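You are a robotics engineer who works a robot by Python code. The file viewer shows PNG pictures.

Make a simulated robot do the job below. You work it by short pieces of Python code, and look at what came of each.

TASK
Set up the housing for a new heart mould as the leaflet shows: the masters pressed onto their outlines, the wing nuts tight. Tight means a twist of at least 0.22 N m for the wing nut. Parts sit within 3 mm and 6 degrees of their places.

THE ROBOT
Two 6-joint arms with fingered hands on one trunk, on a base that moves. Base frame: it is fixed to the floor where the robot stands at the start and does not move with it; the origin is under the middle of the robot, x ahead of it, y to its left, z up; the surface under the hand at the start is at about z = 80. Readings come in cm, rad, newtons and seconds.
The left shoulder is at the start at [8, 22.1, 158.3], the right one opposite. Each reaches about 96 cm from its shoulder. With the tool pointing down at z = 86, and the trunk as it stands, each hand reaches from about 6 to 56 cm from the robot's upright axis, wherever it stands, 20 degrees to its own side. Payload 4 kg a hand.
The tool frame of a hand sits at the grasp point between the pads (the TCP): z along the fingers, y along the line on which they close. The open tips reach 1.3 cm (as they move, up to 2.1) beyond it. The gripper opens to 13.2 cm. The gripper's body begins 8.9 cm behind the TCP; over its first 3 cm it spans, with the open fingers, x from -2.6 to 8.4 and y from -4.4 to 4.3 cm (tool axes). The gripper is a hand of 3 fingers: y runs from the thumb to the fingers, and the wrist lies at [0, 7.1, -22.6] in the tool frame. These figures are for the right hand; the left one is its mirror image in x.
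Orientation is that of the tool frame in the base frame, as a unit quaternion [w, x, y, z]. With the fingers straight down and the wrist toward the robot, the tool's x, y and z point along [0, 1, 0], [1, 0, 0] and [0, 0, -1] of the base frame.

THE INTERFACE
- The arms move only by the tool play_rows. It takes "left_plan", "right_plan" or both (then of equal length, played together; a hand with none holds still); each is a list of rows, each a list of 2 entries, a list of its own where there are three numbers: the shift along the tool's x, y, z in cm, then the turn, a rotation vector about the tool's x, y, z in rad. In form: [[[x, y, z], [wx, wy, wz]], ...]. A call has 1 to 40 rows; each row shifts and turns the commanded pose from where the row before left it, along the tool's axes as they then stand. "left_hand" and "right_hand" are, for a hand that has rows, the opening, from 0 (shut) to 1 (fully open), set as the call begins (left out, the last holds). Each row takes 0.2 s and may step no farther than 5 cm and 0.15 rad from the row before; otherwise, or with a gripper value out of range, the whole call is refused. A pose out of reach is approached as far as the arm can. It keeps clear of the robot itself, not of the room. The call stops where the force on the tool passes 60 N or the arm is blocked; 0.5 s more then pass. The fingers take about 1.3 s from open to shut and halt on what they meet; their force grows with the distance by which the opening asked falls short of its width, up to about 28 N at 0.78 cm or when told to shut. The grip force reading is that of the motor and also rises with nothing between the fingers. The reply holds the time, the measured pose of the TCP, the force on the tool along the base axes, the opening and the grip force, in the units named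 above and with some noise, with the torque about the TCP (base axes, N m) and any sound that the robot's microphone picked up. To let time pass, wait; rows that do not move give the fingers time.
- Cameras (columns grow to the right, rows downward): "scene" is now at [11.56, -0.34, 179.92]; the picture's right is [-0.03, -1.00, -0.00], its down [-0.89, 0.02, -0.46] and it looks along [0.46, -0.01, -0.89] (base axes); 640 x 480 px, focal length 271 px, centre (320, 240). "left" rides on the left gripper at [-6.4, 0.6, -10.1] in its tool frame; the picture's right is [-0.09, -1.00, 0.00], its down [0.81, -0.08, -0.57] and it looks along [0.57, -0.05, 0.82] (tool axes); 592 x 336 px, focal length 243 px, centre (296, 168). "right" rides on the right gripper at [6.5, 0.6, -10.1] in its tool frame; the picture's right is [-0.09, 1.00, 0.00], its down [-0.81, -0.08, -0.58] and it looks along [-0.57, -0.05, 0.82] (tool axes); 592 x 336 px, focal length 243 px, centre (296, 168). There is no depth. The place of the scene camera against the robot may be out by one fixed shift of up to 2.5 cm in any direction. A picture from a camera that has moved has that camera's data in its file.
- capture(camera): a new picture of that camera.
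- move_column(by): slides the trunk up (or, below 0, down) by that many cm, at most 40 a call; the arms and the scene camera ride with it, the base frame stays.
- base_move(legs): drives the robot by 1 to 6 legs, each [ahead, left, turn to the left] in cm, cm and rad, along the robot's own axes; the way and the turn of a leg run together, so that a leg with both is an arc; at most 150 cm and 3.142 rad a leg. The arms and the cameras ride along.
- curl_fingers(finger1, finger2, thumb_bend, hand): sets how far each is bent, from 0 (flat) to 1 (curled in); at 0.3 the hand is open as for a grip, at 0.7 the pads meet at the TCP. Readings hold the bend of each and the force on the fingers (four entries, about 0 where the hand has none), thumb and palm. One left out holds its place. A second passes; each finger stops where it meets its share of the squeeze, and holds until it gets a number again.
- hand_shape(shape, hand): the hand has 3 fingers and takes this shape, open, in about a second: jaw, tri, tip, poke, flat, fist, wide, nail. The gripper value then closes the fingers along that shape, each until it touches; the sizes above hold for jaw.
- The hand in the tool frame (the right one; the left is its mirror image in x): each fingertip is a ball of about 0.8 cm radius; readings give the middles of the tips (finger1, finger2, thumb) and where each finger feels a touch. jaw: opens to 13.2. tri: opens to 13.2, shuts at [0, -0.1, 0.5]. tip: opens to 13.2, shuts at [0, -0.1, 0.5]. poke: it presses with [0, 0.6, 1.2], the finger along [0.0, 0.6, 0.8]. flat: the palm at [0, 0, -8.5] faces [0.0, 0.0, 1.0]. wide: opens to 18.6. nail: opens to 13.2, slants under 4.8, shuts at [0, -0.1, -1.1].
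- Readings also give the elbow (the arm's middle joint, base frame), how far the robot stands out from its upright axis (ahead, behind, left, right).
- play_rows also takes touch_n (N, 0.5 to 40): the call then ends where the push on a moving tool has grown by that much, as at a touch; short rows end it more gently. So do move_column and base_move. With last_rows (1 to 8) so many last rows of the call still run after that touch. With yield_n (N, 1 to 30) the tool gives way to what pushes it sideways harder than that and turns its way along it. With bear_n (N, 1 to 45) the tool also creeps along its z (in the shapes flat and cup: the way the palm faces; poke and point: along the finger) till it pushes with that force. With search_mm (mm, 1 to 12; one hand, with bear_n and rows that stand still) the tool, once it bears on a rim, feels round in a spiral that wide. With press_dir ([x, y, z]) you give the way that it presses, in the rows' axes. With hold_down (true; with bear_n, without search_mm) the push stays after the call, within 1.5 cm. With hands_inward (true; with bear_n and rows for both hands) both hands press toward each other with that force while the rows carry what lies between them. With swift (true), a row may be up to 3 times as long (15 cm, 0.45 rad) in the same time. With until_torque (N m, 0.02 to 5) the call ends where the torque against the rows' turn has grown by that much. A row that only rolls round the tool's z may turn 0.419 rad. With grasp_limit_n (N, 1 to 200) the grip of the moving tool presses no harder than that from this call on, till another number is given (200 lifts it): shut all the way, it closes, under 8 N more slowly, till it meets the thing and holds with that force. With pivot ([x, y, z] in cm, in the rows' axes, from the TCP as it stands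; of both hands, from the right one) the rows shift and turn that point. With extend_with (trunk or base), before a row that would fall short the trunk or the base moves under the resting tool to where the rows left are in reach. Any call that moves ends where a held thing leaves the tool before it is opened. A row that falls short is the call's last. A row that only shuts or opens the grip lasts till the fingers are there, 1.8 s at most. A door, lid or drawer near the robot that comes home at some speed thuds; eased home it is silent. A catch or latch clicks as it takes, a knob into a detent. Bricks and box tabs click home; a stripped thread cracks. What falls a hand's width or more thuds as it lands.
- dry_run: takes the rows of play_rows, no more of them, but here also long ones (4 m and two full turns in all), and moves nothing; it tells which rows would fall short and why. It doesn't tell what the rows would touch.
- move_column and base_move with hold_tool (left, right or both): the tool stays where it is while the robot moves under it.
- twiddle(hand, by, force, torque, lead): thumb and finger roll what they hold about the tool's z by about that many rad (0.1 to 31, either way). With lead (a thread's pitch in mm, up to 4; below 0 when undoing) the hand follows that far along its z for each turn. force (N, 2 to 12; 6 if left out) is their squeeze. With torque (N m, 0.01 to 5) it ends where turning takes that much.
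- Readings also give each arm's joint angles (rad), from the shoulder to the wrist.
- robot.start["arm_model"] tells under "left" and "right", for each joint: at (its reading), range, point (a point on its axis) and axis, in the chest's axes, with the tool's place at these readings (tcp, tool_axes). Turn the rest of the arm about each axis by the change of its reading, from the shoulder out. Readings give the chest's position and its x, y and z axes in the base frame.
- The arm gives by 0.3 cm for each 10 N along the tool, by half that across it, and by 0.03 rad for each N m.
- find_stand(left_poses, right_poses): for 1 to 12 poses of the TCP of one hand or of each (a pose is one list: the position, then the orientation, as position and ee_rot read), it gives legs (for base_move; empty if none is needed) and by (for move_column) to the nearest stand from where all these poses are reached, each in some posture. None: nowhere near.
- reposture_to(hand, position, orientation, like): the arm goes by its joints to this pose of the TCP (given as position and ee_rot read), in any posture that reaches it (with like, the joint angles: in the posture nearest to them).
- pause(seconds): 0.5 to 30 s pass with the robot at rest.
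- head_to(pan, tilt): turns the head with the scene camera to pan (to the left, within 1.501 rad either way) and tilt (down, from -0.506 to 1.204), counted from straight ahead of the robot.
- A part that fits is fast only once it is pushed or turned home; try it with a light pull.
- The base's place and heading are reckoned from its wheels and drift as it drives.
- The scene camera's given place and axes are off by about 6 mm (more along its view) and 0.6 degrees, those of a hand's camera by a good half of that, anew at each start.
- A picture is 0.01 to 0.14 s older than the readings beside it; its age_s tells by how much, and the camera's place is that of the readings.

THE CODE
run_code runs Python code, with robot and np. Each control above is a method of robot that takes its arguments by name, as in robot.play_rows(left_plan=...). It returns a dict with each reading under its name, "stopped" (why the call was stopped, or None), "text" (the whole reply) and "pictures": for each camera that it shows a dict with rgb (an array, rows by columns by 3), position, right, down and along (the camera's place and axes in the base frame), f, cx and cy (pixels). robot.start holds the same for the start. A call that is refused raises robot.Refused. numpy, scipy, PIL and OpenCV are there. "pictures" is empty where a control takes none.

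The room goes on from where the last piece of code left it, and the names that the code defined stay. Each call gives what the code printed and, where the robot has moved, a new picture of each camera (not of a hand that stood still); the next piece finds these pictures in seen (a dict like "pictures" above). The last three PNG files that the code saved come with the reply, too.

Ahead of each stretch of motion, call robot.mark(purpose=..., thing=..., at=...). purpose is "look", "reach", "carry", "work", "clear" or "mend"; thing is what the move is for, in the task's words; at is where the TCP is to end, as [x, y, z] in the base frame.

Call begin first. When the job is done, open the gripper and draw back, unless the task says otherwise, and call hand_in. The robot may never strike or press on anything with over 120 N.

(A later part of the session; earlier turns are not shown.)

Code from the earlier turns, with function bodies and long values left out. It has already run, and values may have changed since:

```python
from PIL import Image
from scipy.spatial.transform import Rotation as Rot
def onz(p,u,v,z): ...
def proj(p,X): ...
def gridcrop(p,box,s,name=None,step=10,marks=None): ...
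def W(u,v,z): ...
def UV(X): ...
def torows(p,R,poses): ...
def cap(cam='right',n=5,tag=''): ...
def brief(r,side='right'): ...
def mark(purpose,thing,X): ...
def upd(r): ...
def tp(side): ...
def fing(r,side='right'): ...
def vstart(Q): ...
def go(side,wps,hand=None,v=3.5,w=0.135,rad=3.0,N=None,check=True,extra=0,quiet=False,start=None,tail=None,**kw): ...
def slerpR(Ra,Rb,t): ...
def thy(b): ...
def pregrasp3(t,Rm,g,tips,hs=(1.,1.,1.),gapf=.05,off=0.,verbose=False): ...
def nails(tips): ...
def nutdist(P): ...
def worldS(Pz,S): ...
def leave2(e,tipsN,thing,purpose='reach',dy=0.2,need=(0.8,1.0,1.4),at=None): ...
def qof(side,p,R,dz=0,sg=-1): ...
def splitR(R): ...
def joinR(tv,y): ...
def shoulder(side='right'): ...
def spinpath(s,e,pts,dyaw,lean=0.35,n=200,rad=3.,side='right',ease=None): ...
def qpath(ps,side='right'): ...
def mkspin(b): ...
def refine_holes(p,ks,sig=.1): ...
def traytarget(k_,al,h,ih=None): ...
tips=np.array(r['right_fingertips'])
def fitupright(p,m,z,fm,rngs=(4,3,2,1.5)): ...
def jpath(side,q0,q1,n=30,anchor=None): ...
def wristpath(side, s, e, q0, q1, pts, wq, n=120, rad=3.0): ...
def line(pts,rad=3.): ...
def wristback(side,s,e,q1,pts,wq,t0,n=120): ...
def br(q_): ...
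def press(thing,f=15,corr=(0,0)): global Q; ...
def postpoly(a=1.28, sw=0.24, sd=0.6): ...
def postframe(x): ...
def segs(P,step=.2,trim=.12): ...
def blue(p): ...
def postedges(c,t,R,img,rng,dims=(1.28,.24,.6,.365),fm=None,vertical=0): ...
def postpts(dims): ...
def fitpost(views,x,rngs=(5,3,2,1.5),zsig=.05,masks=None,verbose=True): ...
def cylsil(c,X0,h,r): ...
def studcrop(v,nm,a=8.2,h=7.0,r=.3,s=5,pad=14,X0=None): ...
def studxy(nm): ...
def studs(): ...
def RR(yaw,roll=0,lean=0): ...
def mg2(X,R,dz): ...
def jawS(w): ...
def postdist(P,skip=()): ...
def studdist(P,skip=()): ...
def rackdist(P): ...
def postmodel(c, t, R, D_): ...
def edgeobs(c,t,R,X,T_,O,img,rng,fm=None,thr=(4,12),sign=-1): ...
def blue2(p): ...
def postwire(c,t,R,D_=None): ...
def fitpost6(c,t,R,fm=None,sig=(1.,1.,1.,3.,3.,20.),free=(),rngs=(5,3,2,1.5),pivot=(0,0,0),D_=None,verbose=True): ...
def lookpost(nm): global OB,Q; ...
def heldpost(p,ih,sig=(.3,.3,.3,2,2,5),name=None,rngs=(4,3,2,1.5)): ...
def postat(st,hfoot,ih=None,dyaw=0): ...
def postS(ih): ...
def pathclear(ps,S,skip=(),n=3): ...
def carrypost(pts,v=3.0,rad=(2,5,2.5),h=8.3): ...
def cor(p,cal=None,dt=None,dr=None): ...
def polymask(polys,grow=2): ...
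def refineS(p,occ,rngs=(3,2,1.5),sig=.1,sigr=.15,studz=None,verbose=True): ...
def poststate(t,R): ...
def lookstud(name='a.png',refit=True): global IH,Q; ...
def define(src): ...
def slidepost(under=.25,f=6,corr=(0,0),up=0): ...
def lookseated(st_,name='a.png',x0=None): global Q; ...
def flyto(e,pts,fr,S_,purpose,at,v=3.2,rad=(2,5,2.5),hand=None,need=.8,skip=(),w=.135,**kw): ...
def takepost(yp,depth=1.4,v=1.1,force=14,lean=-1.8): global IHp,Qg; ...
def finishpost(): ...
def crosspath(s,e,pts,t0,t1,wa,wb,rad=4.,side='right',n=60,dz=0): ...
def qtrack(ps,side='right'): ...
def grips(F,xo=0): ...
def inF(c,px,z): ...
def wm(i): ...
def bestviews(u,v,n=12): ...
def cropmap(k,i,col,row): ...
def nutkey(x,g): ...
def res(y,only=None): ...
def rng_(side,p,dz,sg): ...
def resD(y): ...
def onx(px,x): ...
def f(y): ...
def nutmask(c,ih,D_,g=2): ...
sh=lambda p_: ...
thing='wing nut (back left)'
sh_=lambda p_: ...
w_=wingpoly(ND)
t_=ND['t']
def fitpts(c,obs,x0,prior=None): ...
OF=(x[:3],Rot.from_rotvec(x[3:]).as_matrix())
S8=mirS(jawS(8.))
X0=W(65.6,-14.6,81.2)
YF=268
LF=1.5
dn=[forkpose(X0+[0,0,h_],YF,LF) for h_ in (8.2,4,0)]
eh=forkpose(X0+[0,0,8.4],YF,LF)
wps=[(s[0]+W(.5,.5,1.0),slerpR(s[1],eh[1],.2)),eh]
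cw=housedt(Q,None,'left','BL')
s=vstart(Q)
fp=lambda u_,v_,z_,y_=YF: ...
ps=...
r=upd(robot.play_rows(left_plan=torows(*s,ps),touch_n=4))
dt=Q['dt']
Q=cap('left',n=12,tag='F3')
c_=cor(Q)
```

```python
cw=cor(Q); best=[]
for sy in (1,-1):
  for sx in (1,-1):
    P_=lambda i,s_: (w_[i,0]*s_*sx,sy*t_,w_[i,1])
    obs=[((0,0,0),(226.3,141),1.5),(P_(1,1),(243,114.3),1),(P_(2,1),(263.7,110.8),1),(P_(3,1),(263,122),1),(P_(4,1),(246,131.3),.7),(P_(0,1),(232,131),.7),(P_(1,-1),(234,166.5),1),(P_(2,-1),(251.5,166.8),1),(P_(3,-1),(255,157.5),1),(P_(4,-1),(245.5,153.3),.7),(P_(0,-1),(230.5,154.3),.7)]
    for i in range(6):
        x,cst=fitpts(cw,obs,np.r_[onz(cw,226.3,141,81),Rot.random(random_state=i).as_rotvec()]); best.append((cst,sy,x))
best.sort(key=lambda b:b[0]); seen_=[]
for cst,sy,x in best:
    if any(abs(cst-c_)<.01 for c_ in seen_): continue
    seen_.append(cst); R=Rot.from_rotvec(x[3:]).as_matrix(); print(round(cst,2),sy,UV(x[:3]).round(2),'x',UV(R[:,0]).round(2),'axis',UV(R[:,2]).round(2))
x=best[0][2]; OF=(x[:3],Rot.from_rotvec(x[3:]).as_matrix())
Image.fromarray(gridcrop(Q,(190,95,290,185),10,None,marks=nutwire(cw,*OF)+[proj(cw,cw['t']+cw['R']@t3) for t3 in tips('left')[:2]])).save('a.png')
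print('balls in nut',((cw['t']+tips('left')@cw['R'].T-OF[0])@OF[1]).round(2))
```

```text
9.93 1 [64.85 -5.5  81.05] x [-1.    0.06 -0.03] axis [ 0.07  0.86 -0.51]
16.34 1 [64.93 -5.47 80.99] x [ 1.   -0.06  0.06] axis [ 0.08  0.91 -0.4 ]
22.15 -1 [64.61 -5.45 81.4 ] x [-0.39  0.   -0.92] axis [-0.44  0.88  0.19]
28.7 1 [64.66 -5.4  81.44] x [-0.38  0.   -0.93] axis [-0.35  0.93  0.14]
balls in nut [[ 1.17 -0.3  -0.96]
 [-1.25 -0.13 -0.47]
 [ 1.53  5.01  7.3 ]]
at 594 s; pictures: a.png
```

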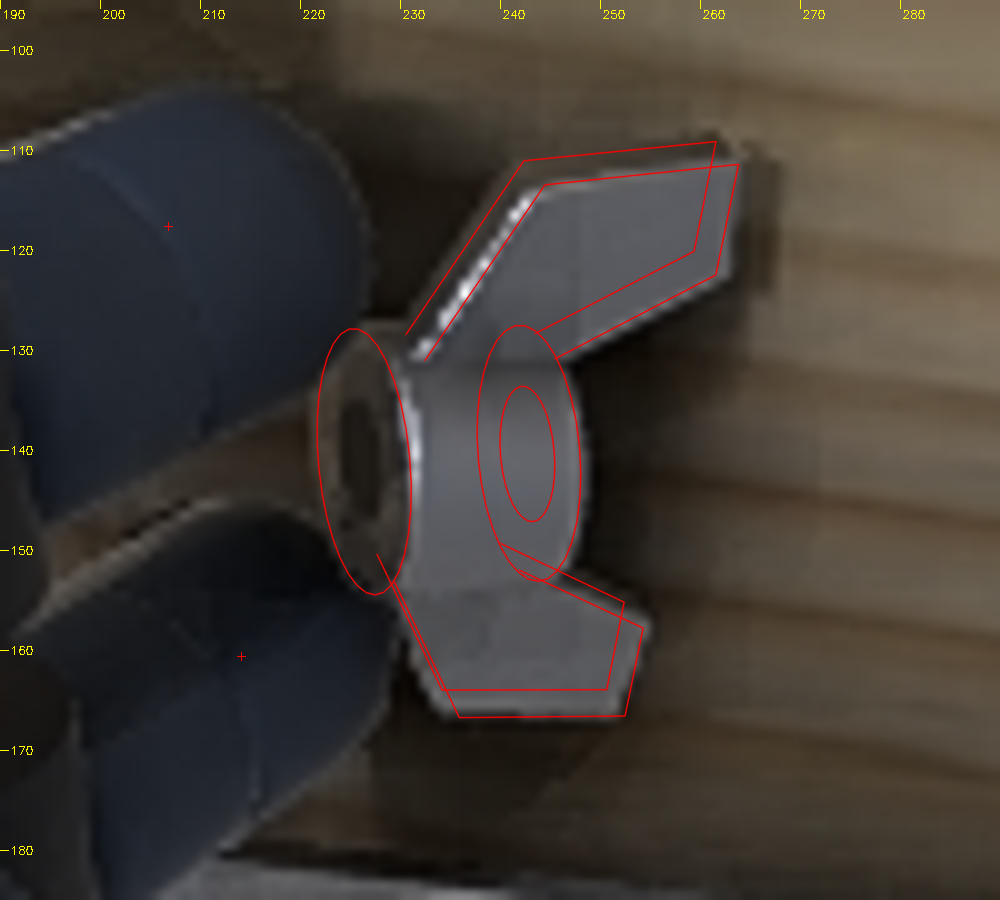

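```python
fd=OF[1][:,2]*[1,1,0]; fd/=np.linalg.norm(fd); B0=OF[0]*[1,1,0]+[0,0,80]; sd=np.cross([0,0,1.],fd); yf_=np.degrees(np.arctan2(*UV(-fd)[1::-1]))%360; print(yf_)
def ballpose(f_,h_,side_=0,yaw=None):
    R=RR(yf_ if yaw is None else yaw,0,LF); return B0+fd*f_+sd*side_+[0,0,h_]-R@np.array([1.21,4.8,.51]),R
s=vstart(Q); b=s[0]+s[1]@np.array([1.21,4.8,.51])-B0; print(b@fd,b@sd,b[2])
ps=[ballpose(-.85,1.5,-1.2,275),ballpose(-.95,2.2,-1.05,272),ballpose(-.65,2.8,-.6,269),ballpose(-.15,2.9,-.1,266.5),ballpose(.03,2.7,0),ballpose(.05,2.55,0)]
r=upd(robot.play_rows(left_plan=torows(*s,ps),touch_n=2.5)); brief(r,'left'); fing(r,'left')
dt=Q['dt']; Q=cap('left',n=12,tag='F4'); Q['dt']=dt; cw=cor(Q); b=cw['t']+cw['R']@tips('left')[1]-B0; print('ball f,side,h',np.round([b@fd,b@sd,b[2]],2))
x,y=proj(cw,OF[0]).astype(int); Image.fromarray(gridcrop(Q,(x-50,y-45,x+50,y+45),10,None,marks=nutwire(cw,*OF)+[proj(cw,cw['t']+cw['R']@t3) for t3 in tips('left')[:2]])).save('a.png')
```

```text
265.2210739703964
-0.48190317081291867 -1.2563192610895748 1.2300753120085517
t596.0 left uvz [64.23 -0.74 82.88] yaw 265.0 tilt [-0.01  1.43] F [-0.5 -0.9  1.2] w 7.93 gf 0.0 stop: None
   > left_touch: [-, [1.19, 4.49, 1.17], -]
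   tips [[-1.26, 4.85, 0.48], [1.21, 4.77, 0.52], [0.07, -4.89, 0.36]] ff [0.1, 1.2, 0.1, 0.1, 0.0, 0.0] T [-0.05, -0.01, -0.02]
ball f,side,h [ 0.05 -0.04  2.53]
at 596 s; pictures: scene, left, a.png
```

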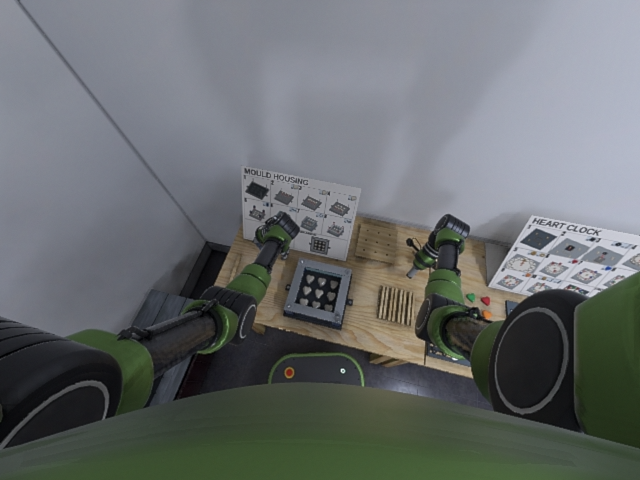

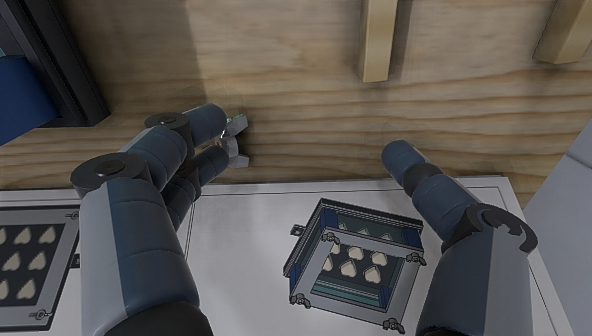

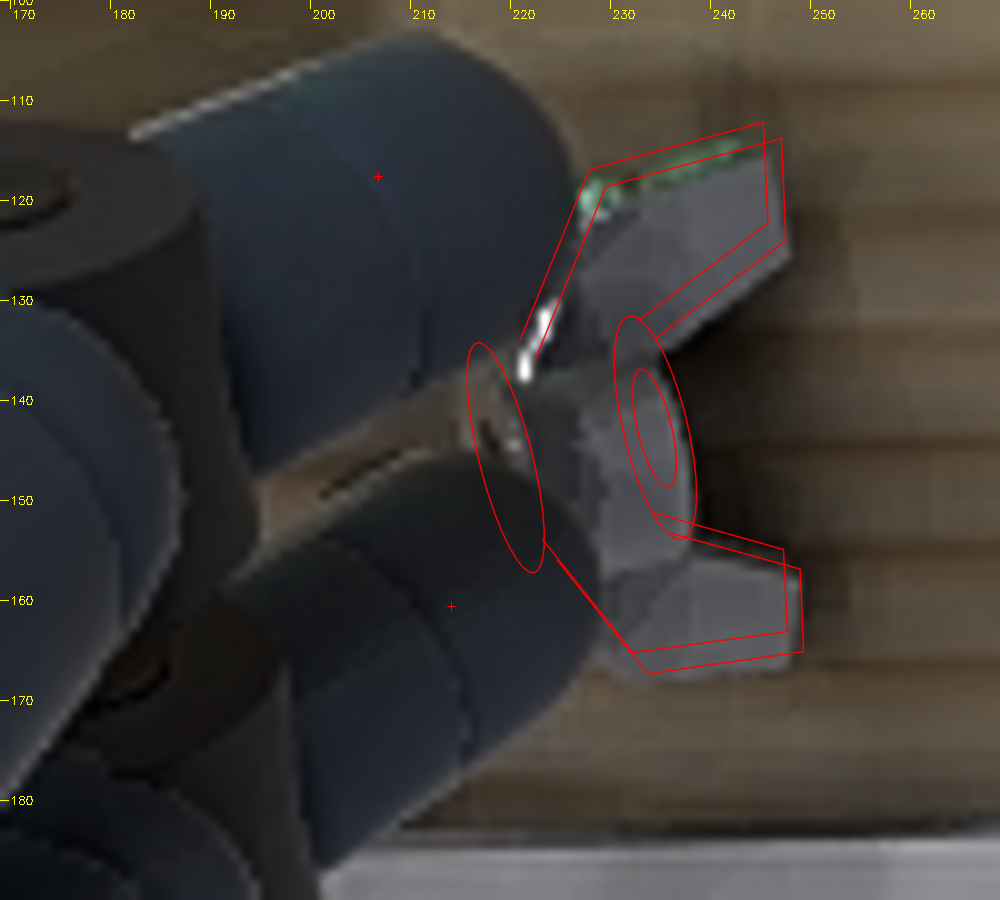

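```python
def fliparc(th):
    a=np.radians(th); ph=np.radians(22); off=.8*np.array([-np.sin(ph),np.cos(ph)])
    if th<=0:
        b=np.radians(th+31); v=np.array([-.07,1.633]); return np.array([.42,0])+np.array([[np.cos(b),-np.sin(b)],[np.sin(b),np.cos(b)]])@v+off
    if th<=22: return np.array([-.48,0])+1.36*np.array([-np.sin(a),np.cos(a)])+off
    s_=.8*(a-ph); return np.array([-.48,0])+2.16*np.array([-np.sin(a),np.cos(a)])+s_*np.array([np.cos(a),np.sin(a)])
s=vstart(Q); A0=fliparc(-31); ths=[-27,-22,-16,-10,-5,0,6,12,19,26,33,40,47,54,61]
ps=[(s[0]+fd*(fliparc(t)-A0)[0]+[0,0,(fliparc(t)-A0)[1]],s[1]) for t in ths]; print(np.round([fliparc(t) for t in ths],2).tolist())
pd=[float(x) for x in s[1].T@np.array([0,0,-1.])]
r=upd(robot.play_rows(left_plan=torows(*s,ps),bear_n=1.3,press_dir=pd)); brief(r,'left'); fing(r,'left')
dt=Q['dt']; Q=cap('left',n=12,tag='F5'); Q['dt']=dt-[0,0,.15]; cw=cor(Q); b=cw['t']+cw['R']@tips('left')[1]-B0; print('ball f,side,h',np.round([b@fd,b@sd,b[2]],2))
Image.fromarray(gridcrop(Q,(175,95,285,190),10,None)).save('a.png')
```

```text
[[-0.06, 2.37], [-0.2, 2.34], [-0.37, 2.3], [-0.53, 2.24], [-0.66, 2.18], [-0.78, 2.11], [-0.92, 2.09], [-1.06, 2.07], [-1.22, 2.03], [-1.38, 1.97], [-1.53, 1.9], [-1.68, 1.82], [-1.82, 1.73], [-1.96, 1.63], [-2.11, 1.52]]
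t599.3 left uvz [63.9  -2.83 81.54] yaw 265.0 tilt [0.03 1.49] F [-0.4  0.6  1.3] w 7.89 gf 0.1 stop: None
   > left_touch: [-, [1.1, 4.96, 1.42], -]
   tips [[-1.26, 4.85, 0.48], [1.21, 4.77, 0.52], [0.07, -4.89, 0.36]] ff [0.0, 1.5, 0.1, 0.0, 0.1, 0.0] T [-0.07, -0.03, -0.02]
ball f,side,h [-2.05  0.11  1.04]
at 599 s; pictures: scene, left, a.png
```

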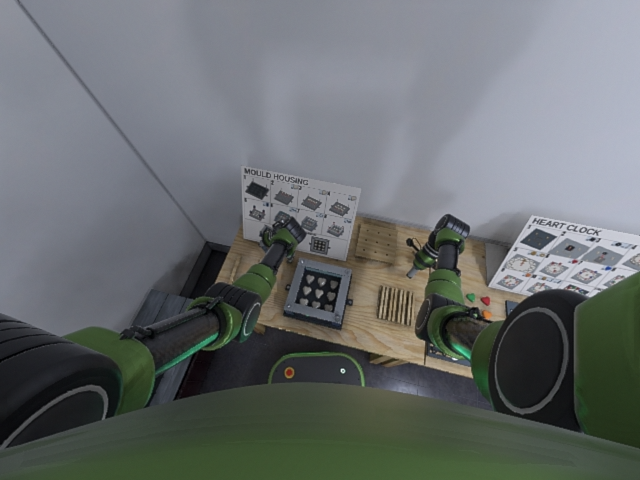

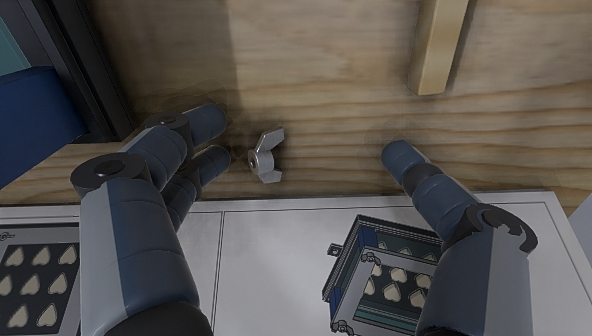

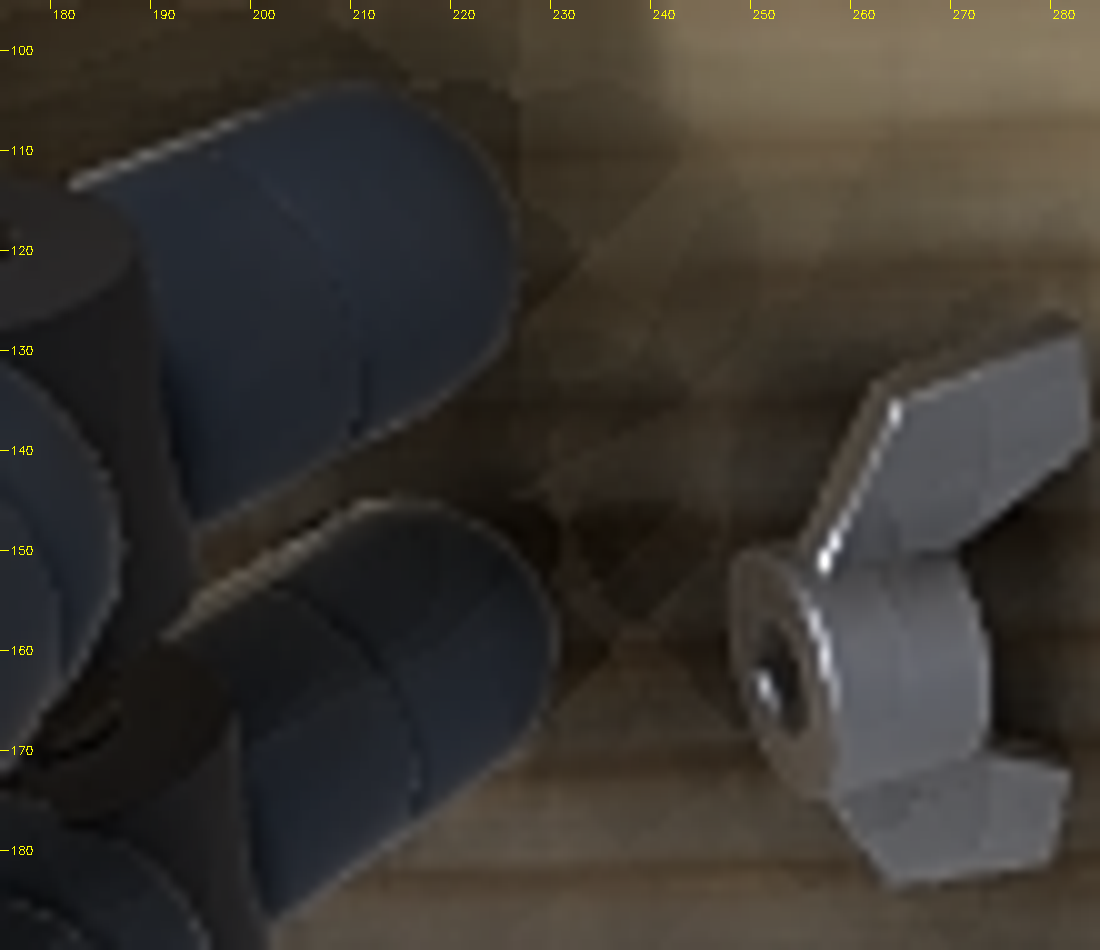

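```python
P_=lambda i,s_: (w_[i,0]*s_,t_,w_[i,1]); t_=ND['t']
obs=[((0,0,0),(253,162.3),1.5),(P_(1,1),(264.5,135.7),1),(P_(2,1),(283,128.3),1),(P_(3,1),(284,138.5),1),(P_(4,1),(269.5,150.3),.7),(P_(0,1),(257.5,152.3),.7),(P_(1,-1),(264,183.3),1),(P_(2,-1),(279.7,181),1),(P_(3,-1),(282,172),1),(P_(4,-1),(273,170.5),.7),(P_(0,-1),(259.5,174.5),.7)]
x,cst=fitpts(cw,obs,np.r_[OF[0],Rot.from_matrix(OF[1]).as_rotvec()]); OF=(x[:3],Rot.from_rotvec(x[3:]).as_matrix()); print(round(cst,2),UV(OF[0]).round(2),UV(OF[1][:,0]).round(2),UV(OF[1][:,2]).round(2))
Image.fromarray(gridcrop(Q,(230,115,300,195),10,None,marks=nutwire(cw,*OF))).save('b.png')
fd=OF[1][:,2]*[1,1,0]; fd/=np.linalg.norm(fd); B0=OF[0]*[1,1,0]+[0,0,80]; sd=np.cross([0,0,1.],fd); yf_=np.degrees(np.arctan2(*UV(-fd)[1::-1]))%360; print(yf_)
s=vstart(Q); b=s[0]+s[1]@np.array([1.21,4.8,.51])-B0; print(b@fd,b@sd,b[2])
assert abs(yf_-265)<8 and cst<15
ps=[ballpose(f_,h_,0,265) for f_,h_ in ((-1.9,1.6),(-1.4,2.4),(-.7,2.9),(0,3.0),(.33,2.85),(.38,2.65))]
r=upd(robot.play_rows(left_plan=torows(*s,ps),touch_n=3.5)); brief(r,'left'); fing(r,'left')
dt=Q['dt']; Q=cap('left',n=12,tag='F6'); Q['dt']=dt; cw=cor(Q); b=cw['t']+cw['R']@tips('left')[1]-B0; print('ball f,side,h',np.round([b@fd,b@sd,b[2]],2))
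x,y=proj(cw,OF[0]).astype(int); Image.fromarray(gridcrop(Q,(x-50,y-45,x+50,y+45),10,None,marks=nutwire(cw,*OF)+[proj(cw,cw['t']+cw['R']@t3) for t3 in tips('left')[:2]])).save('a.png')
```

```text
10.77 [64.73 -5.49 81.04] [-1.    0.07  0.01] [ 0.06  0.86 -0.51]
266.237326811979
-2.084164831125745 0.028086754443793587 1.0486852686509849
t601.3 left uvz [64.09 -0.35 83.04] yaw 265.0 tilt [-0.01  1.49] F [0.3 0.1 0.8] w 7.91 gf 0.1 stop: None
   > left_touch: [-, [1.15, 4.83, 1.27], -]
   tips [[-1.26, 4.85, 0.48], [1.21, 4.77, 0.52], [0.07, -4.89, 0.36]] ff [0.1, 1.1, 0.0, 0.1, 0.1, 0.0] T [-0.06, -0.01, 0.0]
ball f,side,h [0.43 0.01 2.54]
at 601 s; pictures: scene, left, b.png, a.png
```

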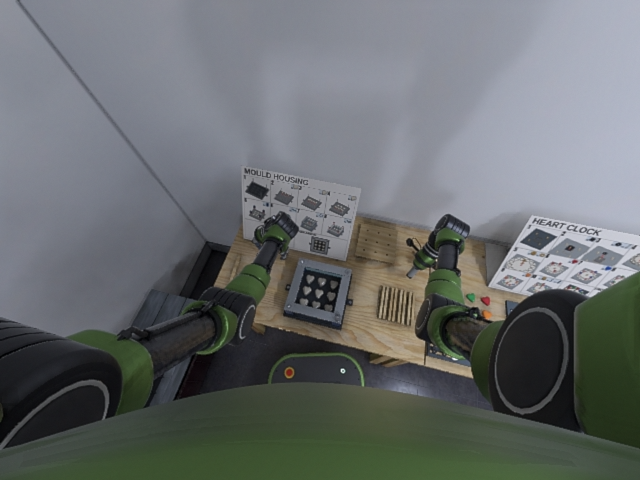

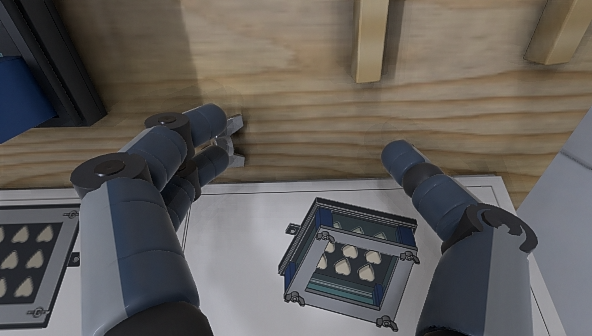

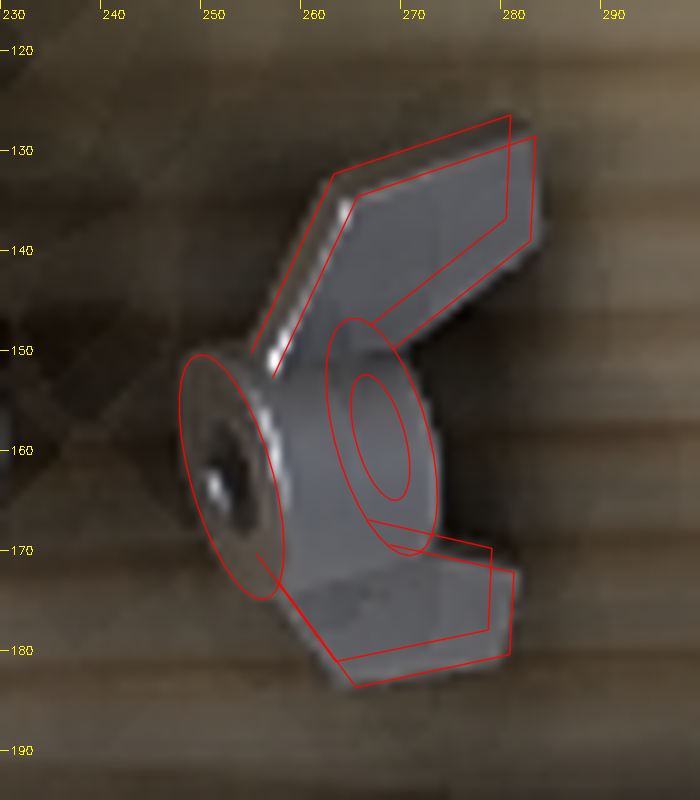

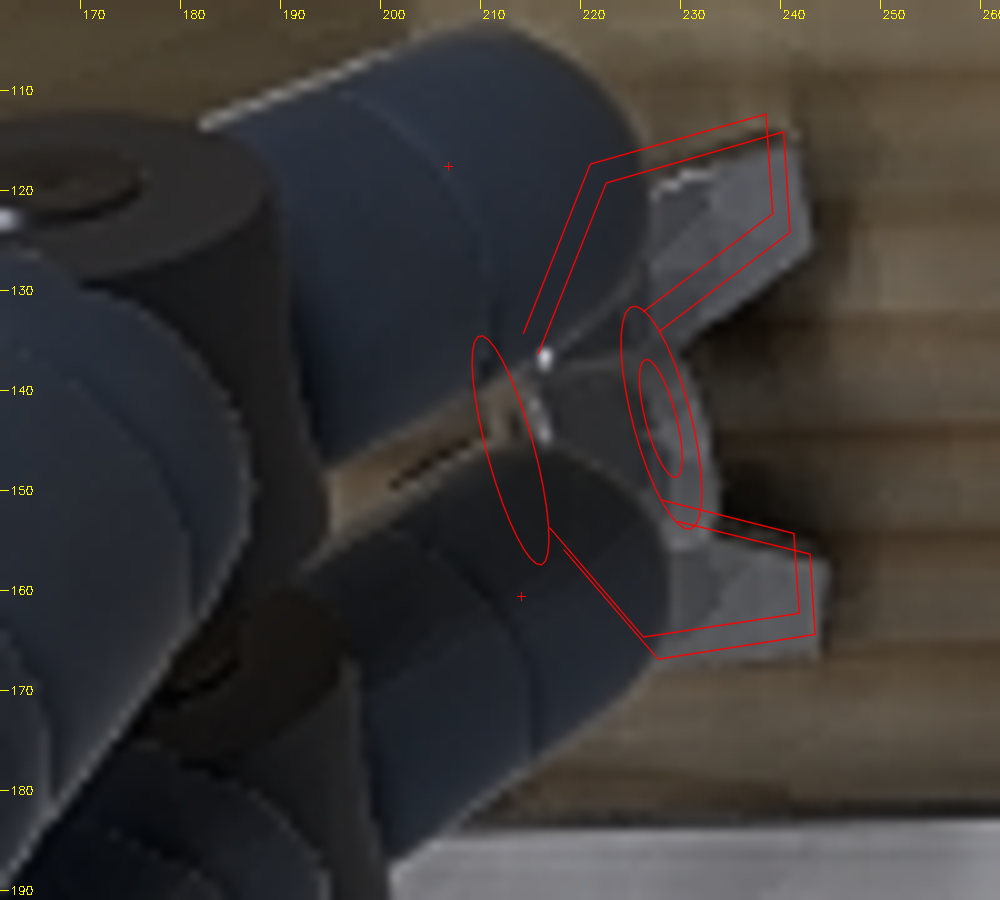

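```python
def fliparc(th):
    a=np.radians(th)
    if th<=0:
        b=np.radians(th+31); v=np.array([-.07,1.633]); return np.array([.42,0])+np.array([[np.cos(b),-np.sin(b)],[np.sin(b),np.cos(b)]])@v+[0,.8]
    s_=.8*a; return np.array([-.48,0])+2.16*np.array([-np.sin(a),np.cos(a)])+s_*np.array([np.cos(a),np.sin(a)])
def roll(th0,ths,bear=2.5,pre=0):
    global Q,cw
    s=vstart(Q); A0=fliparc(th0); ps=[(s[0]+fd*(fliparc(t)-A0)[0]+[0,0,(fliparc(t)-A0)[1]-pre],s[1]) for t in ths]; pd=[float(x) for x in s[1].T@np.array([0,0,-1.])]
    r=upd(robot.play_rows(left_plan=torows(*s,ps),bear_n=bear,press_dir=pd)); brief(r,'left'); fing(r,'left')
    dt=Q['dt']; Q=cap('left',n=12,tag='F7'); Q['dt']=dt; cw=cor(Q); b=cw['t']+cw['R']@tips('left')[1]-B0; print('ball f,side,h',np.round([b@fd,b@sd,b[2]],2),'planned',fliparc(ths[-1]).round(2))
    Image.fromarray(gridcrop(Q,(175,95,285,190),10,None)).save('a.png'); return r
r=roll(-31,[-31,-28,-24,-20,-16,-12,-8,-4,0,5,10])
```

```text
t604.0 left uvz [64.01 -1.45 82.71] yaw 265.0 tilt [0.1  1.37] F [ 0.2 -0.4  1.1] w 7.92 gf 0.0 stop: None
   > left_touch: [-, [1.41, 4.62, 1.21], -]
   tips [[-1.26, 4.85, 0.48], [1.21, 4.77, 0.52], [0.07, -4.89, 0.36]] ff [0.0, 1.8, 0.1, 0.0, 0.1, 0.0] T [-0.11, -0.03, 0.04]
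ball f,side,h [-0.68  0.01  2.22] planned [-0.72  2.15]
at 604 s; pictures: scene, left, a.png
```

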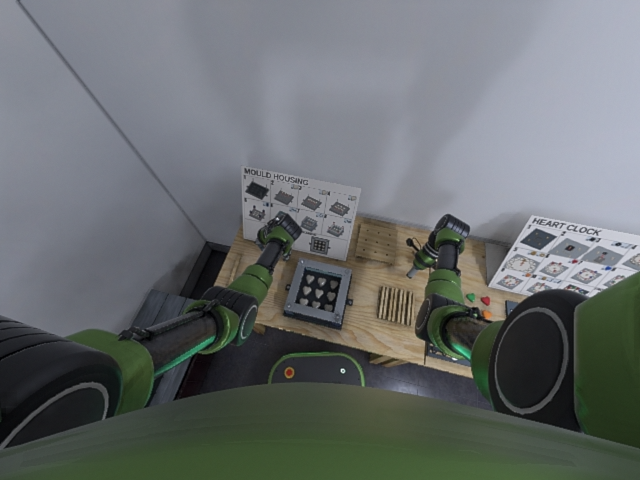

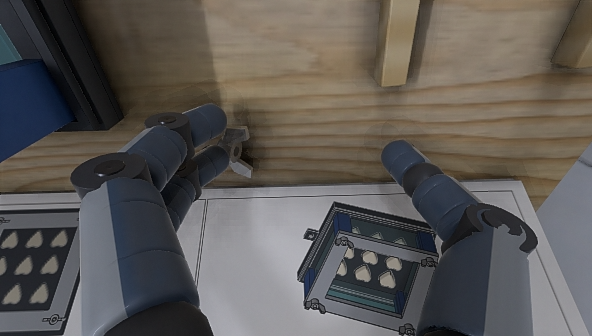

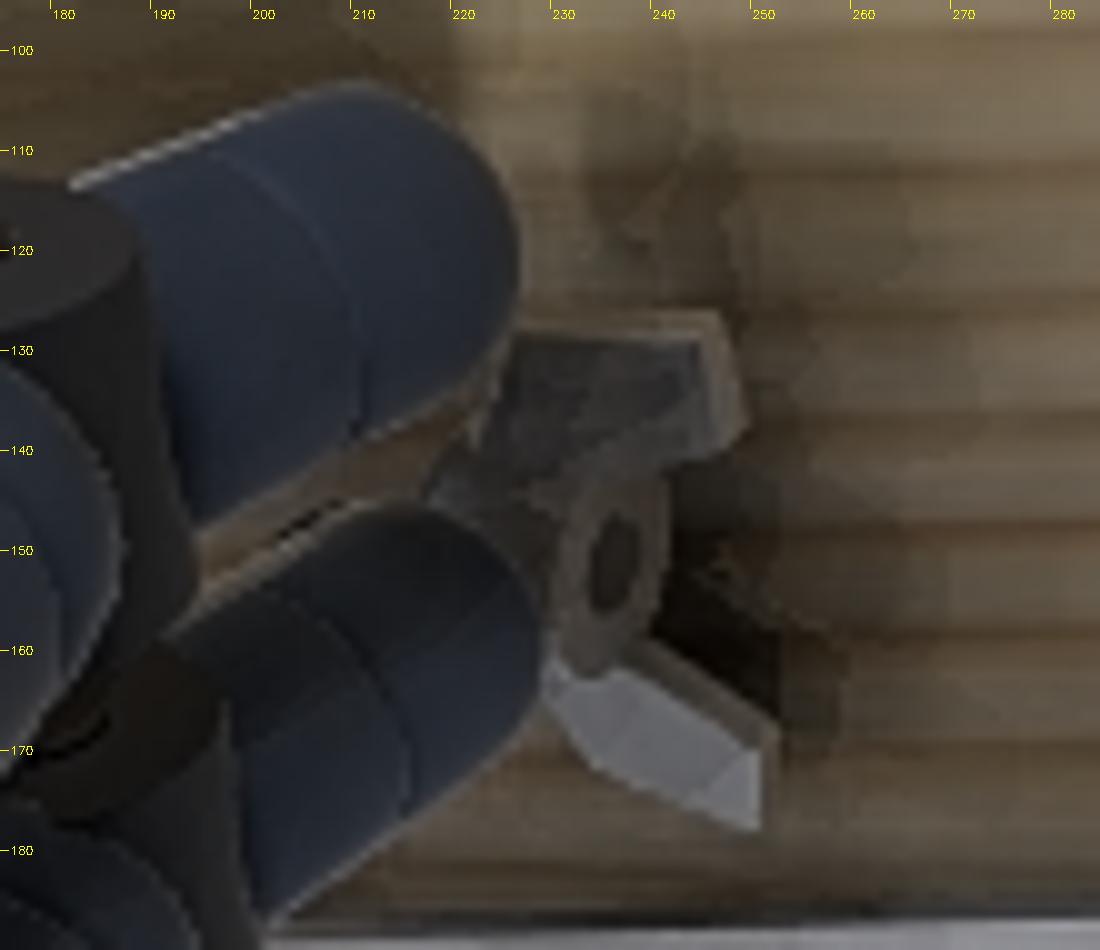

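```python
obs=[((0,0,.9),(236.3,151.3),1.5),(P_(1,1),(226.5,129),1),(P_(2,1),(245,129.3),1),(P_(3,1),(245.5,140),1),(P_(1,-1),(234,171.5),1),(P_(2,-1),(251,178),1),(P_(3,-1),(250.5,170),1),(P_(4,-1),(237,162),.7)]
R0=Rot.from_rotvec(np.cross(fd,[0,0,1.])*np.radians(40)).as_matrix()@OF[1]
x,cst=fitpts(cw,obs,np.r_[B0-fd*.5+[0,0,.68],Rot.from_matrix(R0).as_rotvec()]); O2=(x[:3],Rot.from_rotvec(x[3:]).as_matrix()); print(round(cst,2),UV(O2[0]).round(2),UV(O2[1][:,0]).round(2),UV(O2[1][:,2]).round(2),'elev %.1f'%np.degrees(np.arcsin(O2[1][2,2])))
Image.fromarray(gridcrop(Q,(200,115,270,190),12,None,marks=nutwire(cw,*O2))).save('a.png')
Xb=cw['t']+cw['R']@tips('left')[1]; print('ball in nut',((Xb-O2[0])@O2[1]).round(2),'ball-base',UV(Xb-O2[0]).round(2))
```

```text
2.72 [64.85 -6.15 80.65] [-0.99  0.02  0.12] [0.06 0.95 0.29] elev 17.0
ball in nut [0.38 1.48 0.42] ball-base [-0.19 -0.03  1.57]
at 604 s; pictures: a.png
```

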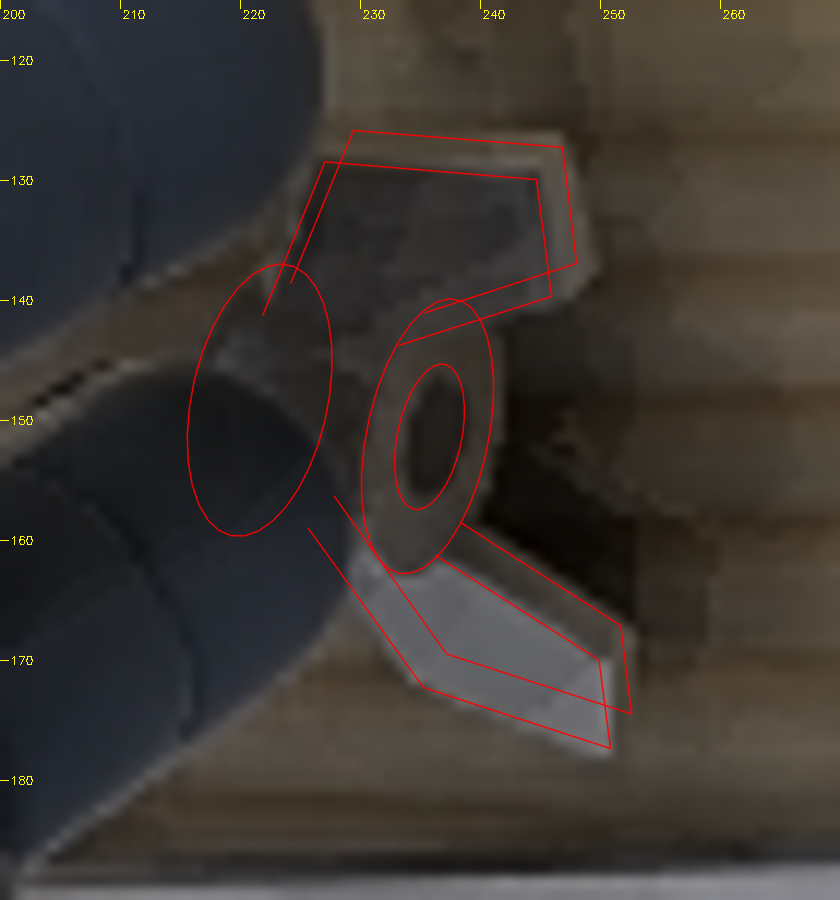

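```python
def fliparc(th):
    a=np.radians(th); s_=min(.42+.8*np.radians(th-17),.75); return np.array([-.48,0])+2.16*np.array([-np.sin(a),np.cos(a)])+s_*np.array([np.cos(a),np.sin(a)])
r=roll(17,[21,26,31,36,41,45,49,53,57,61,65],bear=2.2)
```

```text
t606.7 left uvz [63.8  -2.92 81.51] yaw 265.0 tilt [0.13 1.3 ] F [-2.2  2.   6.4] w 7.83 gf 0.1 stop: None
   > left_touch: [[-1.21, 4.87, 1.42], [1.19, 4.86, 1.43], -]
   tips [[-1.22, 4.71, 0.5], [1.22, 4.65, 0.51], [0.07, -4.89, 0.36]] ff [1.3, 4.5, 0.0, 0.1, 0.1, 0.1] T [-0.29, -0.05, -0.06]
ball f,side,h [-2.04  0.11  1.03] planned [-2.12  1.59]
at 607 s; pictures: scene, left, a.png
```

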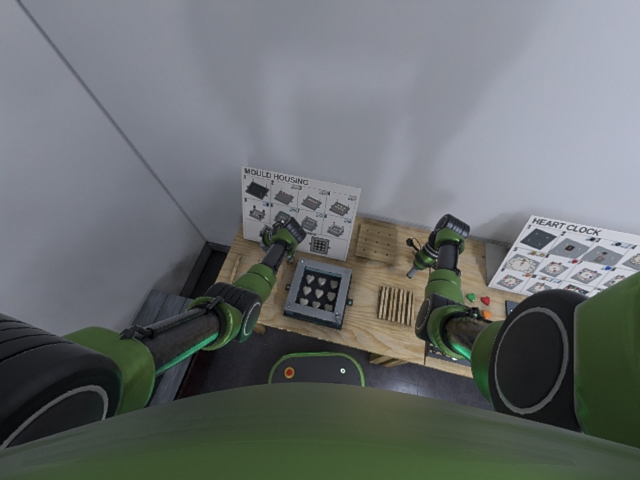

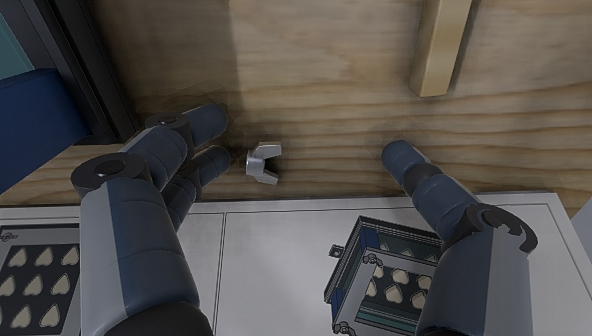

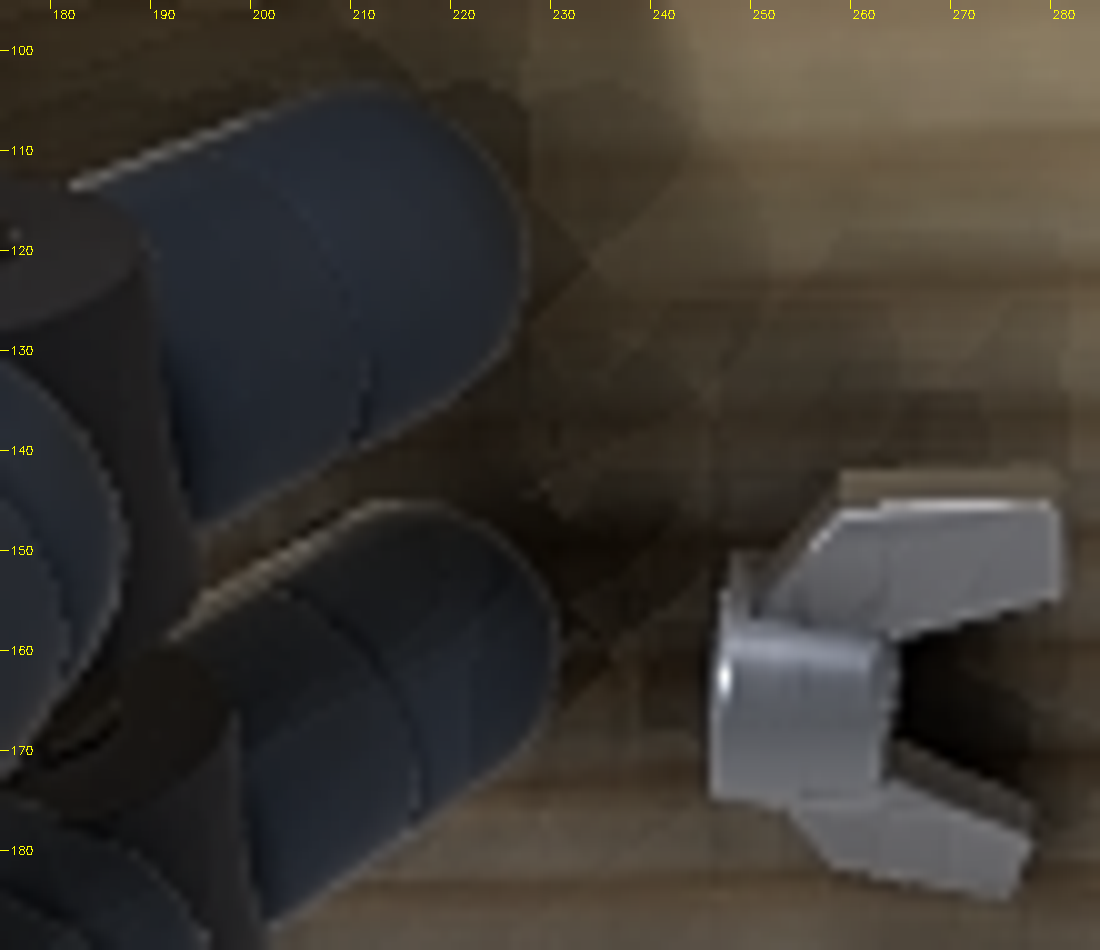

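```python
obs=[(P_(1,1),(259,146.5),1),(P_(2,1),(280.5,145.5),1),(P_(3,1),(281,154.5),1),(P_(4,1),(264,158.7),.7),(P_(0,1),(251,156.5),.7),(P_(1,-1),(258.5,182),1),(P_(2,-1),(276,184.8),1),(P_(3,-1),(278,179.5),1),(P_(4,-1),(264,173),.7),(P_(0,-1),(254,175.5),.7)]
R0=Rot.from_rotvec(np.cross(fd,[0,0,1.])*np.radians(31)).as_matrix()@OF[1]
x,cst=fitpts(cw,obs,np.r_[B0-fd*.3+[0,0,.68],Rot.from_matrix(R0).as_rotvec()]); O2=(x[:3],Rot.from_rotvec(x[3:]).as_matrix()); print(round(cst,2),UV(O2[0]).round(2),UV(O2[1][:,0]).round(2),UV(O2[1][:,2]).round(2),'elev %.1f'%np.degrees(np.arcsin(O2[1][2,2])))
Image.fromarray(gridcrop(Q,(230,125,300,200),12,None,marks=nutwire(cw,*O2))).save('b.png')
```

```text
7.3 [64.89 -5.96 80.7 ] [-0.95  0.11  0.28] [ 0.11  0.99 -0.03] elev -1.6
at 607 s; pictures: b.png
```

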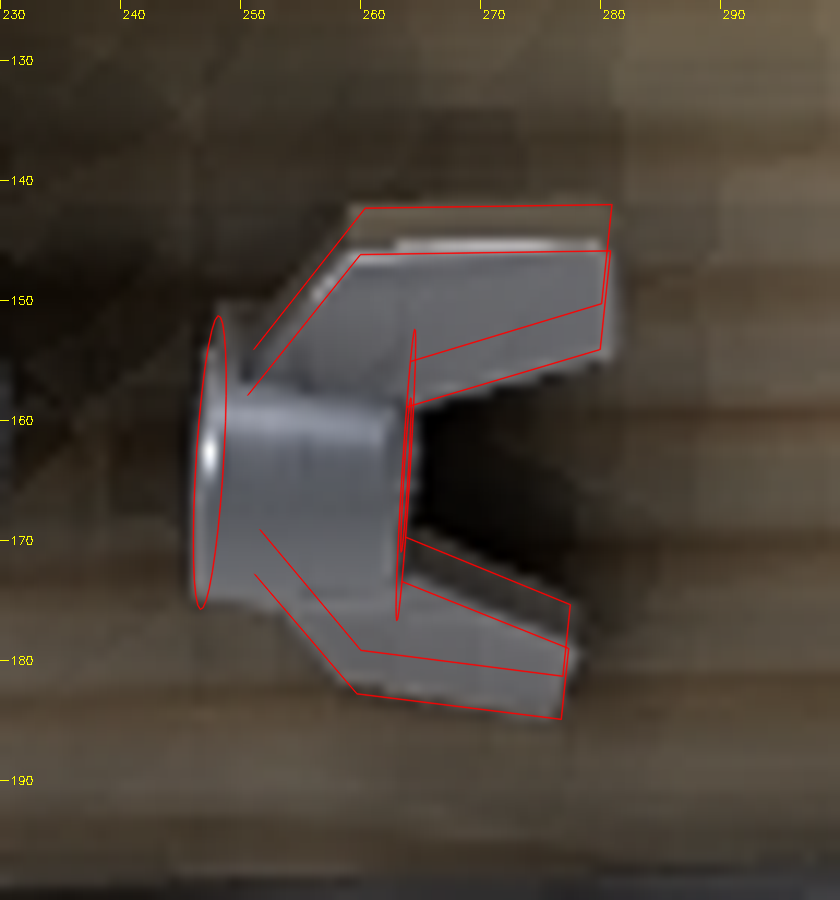

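```python
fd=O2[1][:,2]*[1,1,0]; fd/=np.linalg.norm(fd); B0=O2[0]*[1,1,0]+[0,0,80]; sd=np.cross([0,0,1.],fd)
s=vstart(Q); s=(s[0]-[0,0,.15],s[1]); b=s[0]+s[1]@np.array([1.21,4.8,.51])-B0; print(b@fd,b@sd,b[2])
ps=[ballpose(f_,h_,0,264.5) for f_,h_ in ((-1.55,1.6),(-1.2,2.3),(-.55,2.7),(0,2.7),(.15,2.5),(.17,2.3))]
r=upd(robot.play_rows(left_plan=torows(*s,ps))); brief(r,'left'); fing(r,'left')
dt=Q['dt']; Q=cap('left',n=12,tag='F8'); Q['dt']=dt; cw=cor(Q); b=cw['t']+cw['R']@tips('left')[1]-B0; print('ball f,side,h',np.round([b@fd,b@sd,b[2]],2))
x,y=proj(cw,O2[0]).astype(int); Image.fromarray(gridcrop(Q,(x-45,y-45,x+55,y+45),10,None,marks=nutwire(cw,*O2)+[proj(cw,cw['t']+cw['R']@t3) for t3 in tips('left')[:2]])).save('a.png')
```

```text
-1.7476467116601775 0.24530294025779462 0.8809129806144682
t608.5 left uvz [64.39 -1.07 82.68] yaw 264.4 tilt [0.25 1.78] F [ 0.  -0.2  2.3] w 8.08 gf 0.0 stop: None
   > left_touch: [-, [1.18, 4.9, 1.35], -]
   tips [[-1.25, 4.79, 0.62], [1.24, 4.88, 0.51], [0.07, -4.89, 0.36]] ff [0.0, 1.4, 0.0, 0.0, 0.0, 0.0] T [-0.06, -0.03, -0.01]
ball f,side,h [ 0.07 -0.13  2.16]
at 608 s; pictures: scene, left, a.png
```

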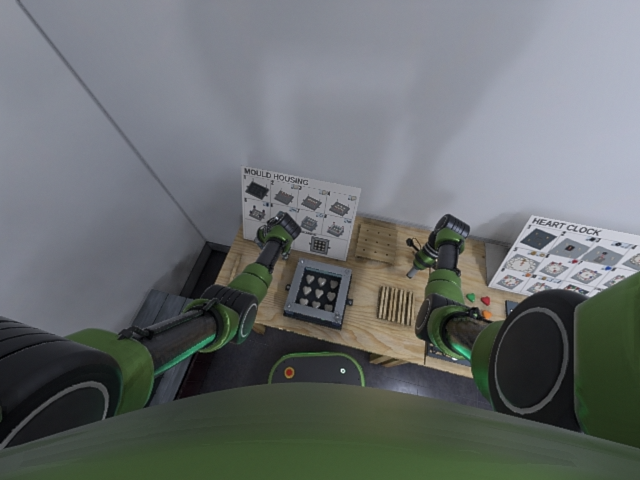

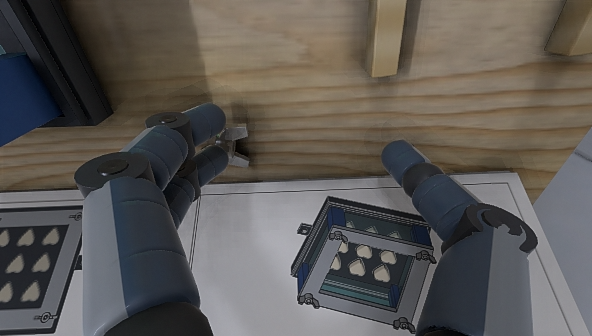

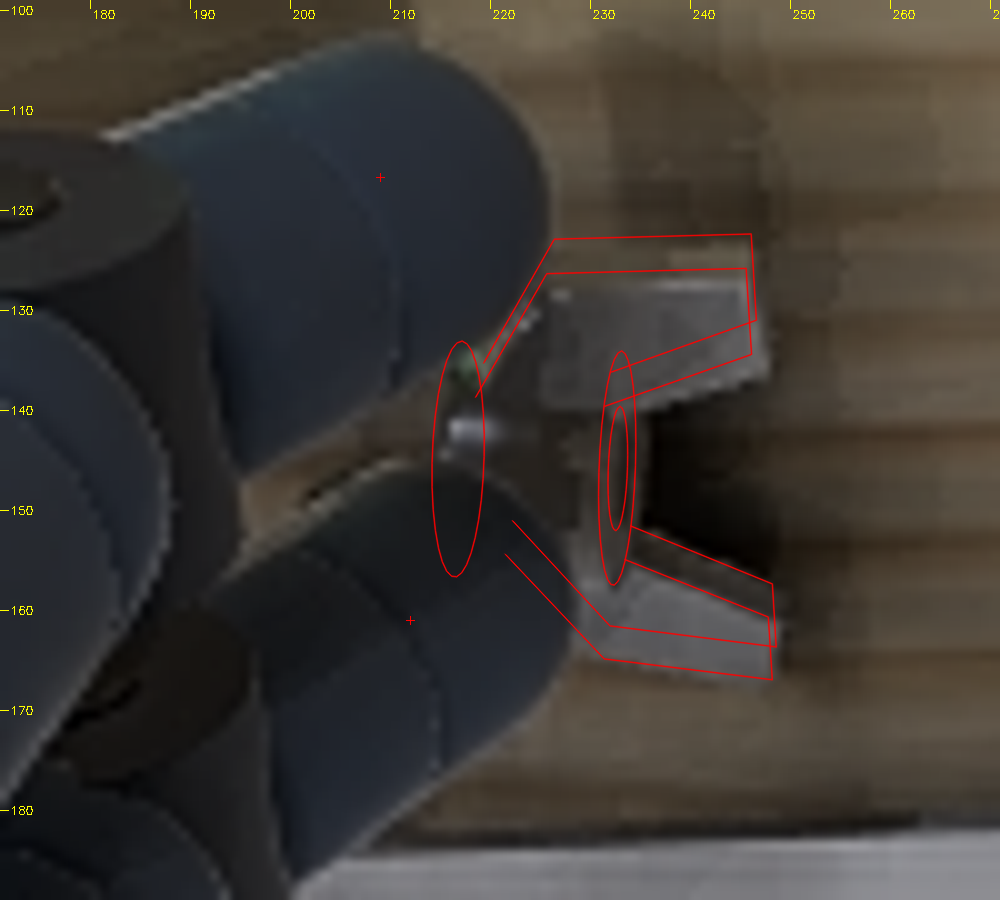

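```python
def fliparc(th):
    a=np.radians(th); s_=min(.8*a,.55); return 2.16*np.array([-np.sin(a),np.cos(a)])+s_*np.array([np.cos(a),np.sin(a)])
s=vstart(Q); A0=fliparc(0); ths=[0,0,0,4,9,14,19,24,29,34,39,43,47,51,54,57]
ps=[(s[0]+fd*(fliparc(t)-A0)[0]+[0,0,(fliparc(t)-A0)[1]-.06],s[1]) for t in ths]; pd=[float(x) for x in s[1].T@np.array([0,0,-1.])]
r=upd(robot.play_rows(left_plan=torows(*s,ps),bear_n=5,press_dir=pd,hold_down=True)); brief(r,'left'); fing(r,'left')
dt=Q['dt']; Q=cap('left',n=12,tag='F9'); Q['dt']=dt; cw=cor(Q); b=cw['t']+cw['R']@tips('left')[1]-B0; print('ball f,side,h',np.round([b@fd,b@sd,b[2]],2),'planned',fliparc(ths[-1]).round(2))
Image.fromarray(gridcrop(Q,(175,95,285,190),10,None)).save('a.png')
```

```text
t612.3 left uvz [64.19 -2.45 81.83] yaw 264.4 tilt [0.32 1.75] F [-1.1 -1.4  0.5] w 7.97 gf 0.1 stop: None
   > left_still pressing with: 5
   tips [[-1.25, 4.79, 0.62], [1.21, 4.7, 0.5], [0.07, -4.89, 0.36]] ff [0.1, 0.0, 0.0, 0.0, 0.0, 0.0] T [-0.03, 0.0, 0.01]
ball f,side,h [-1.14 -0.05  1.33] planned [-1.51  1.64]
at 612 s; pictures: scene, left, a.png
```

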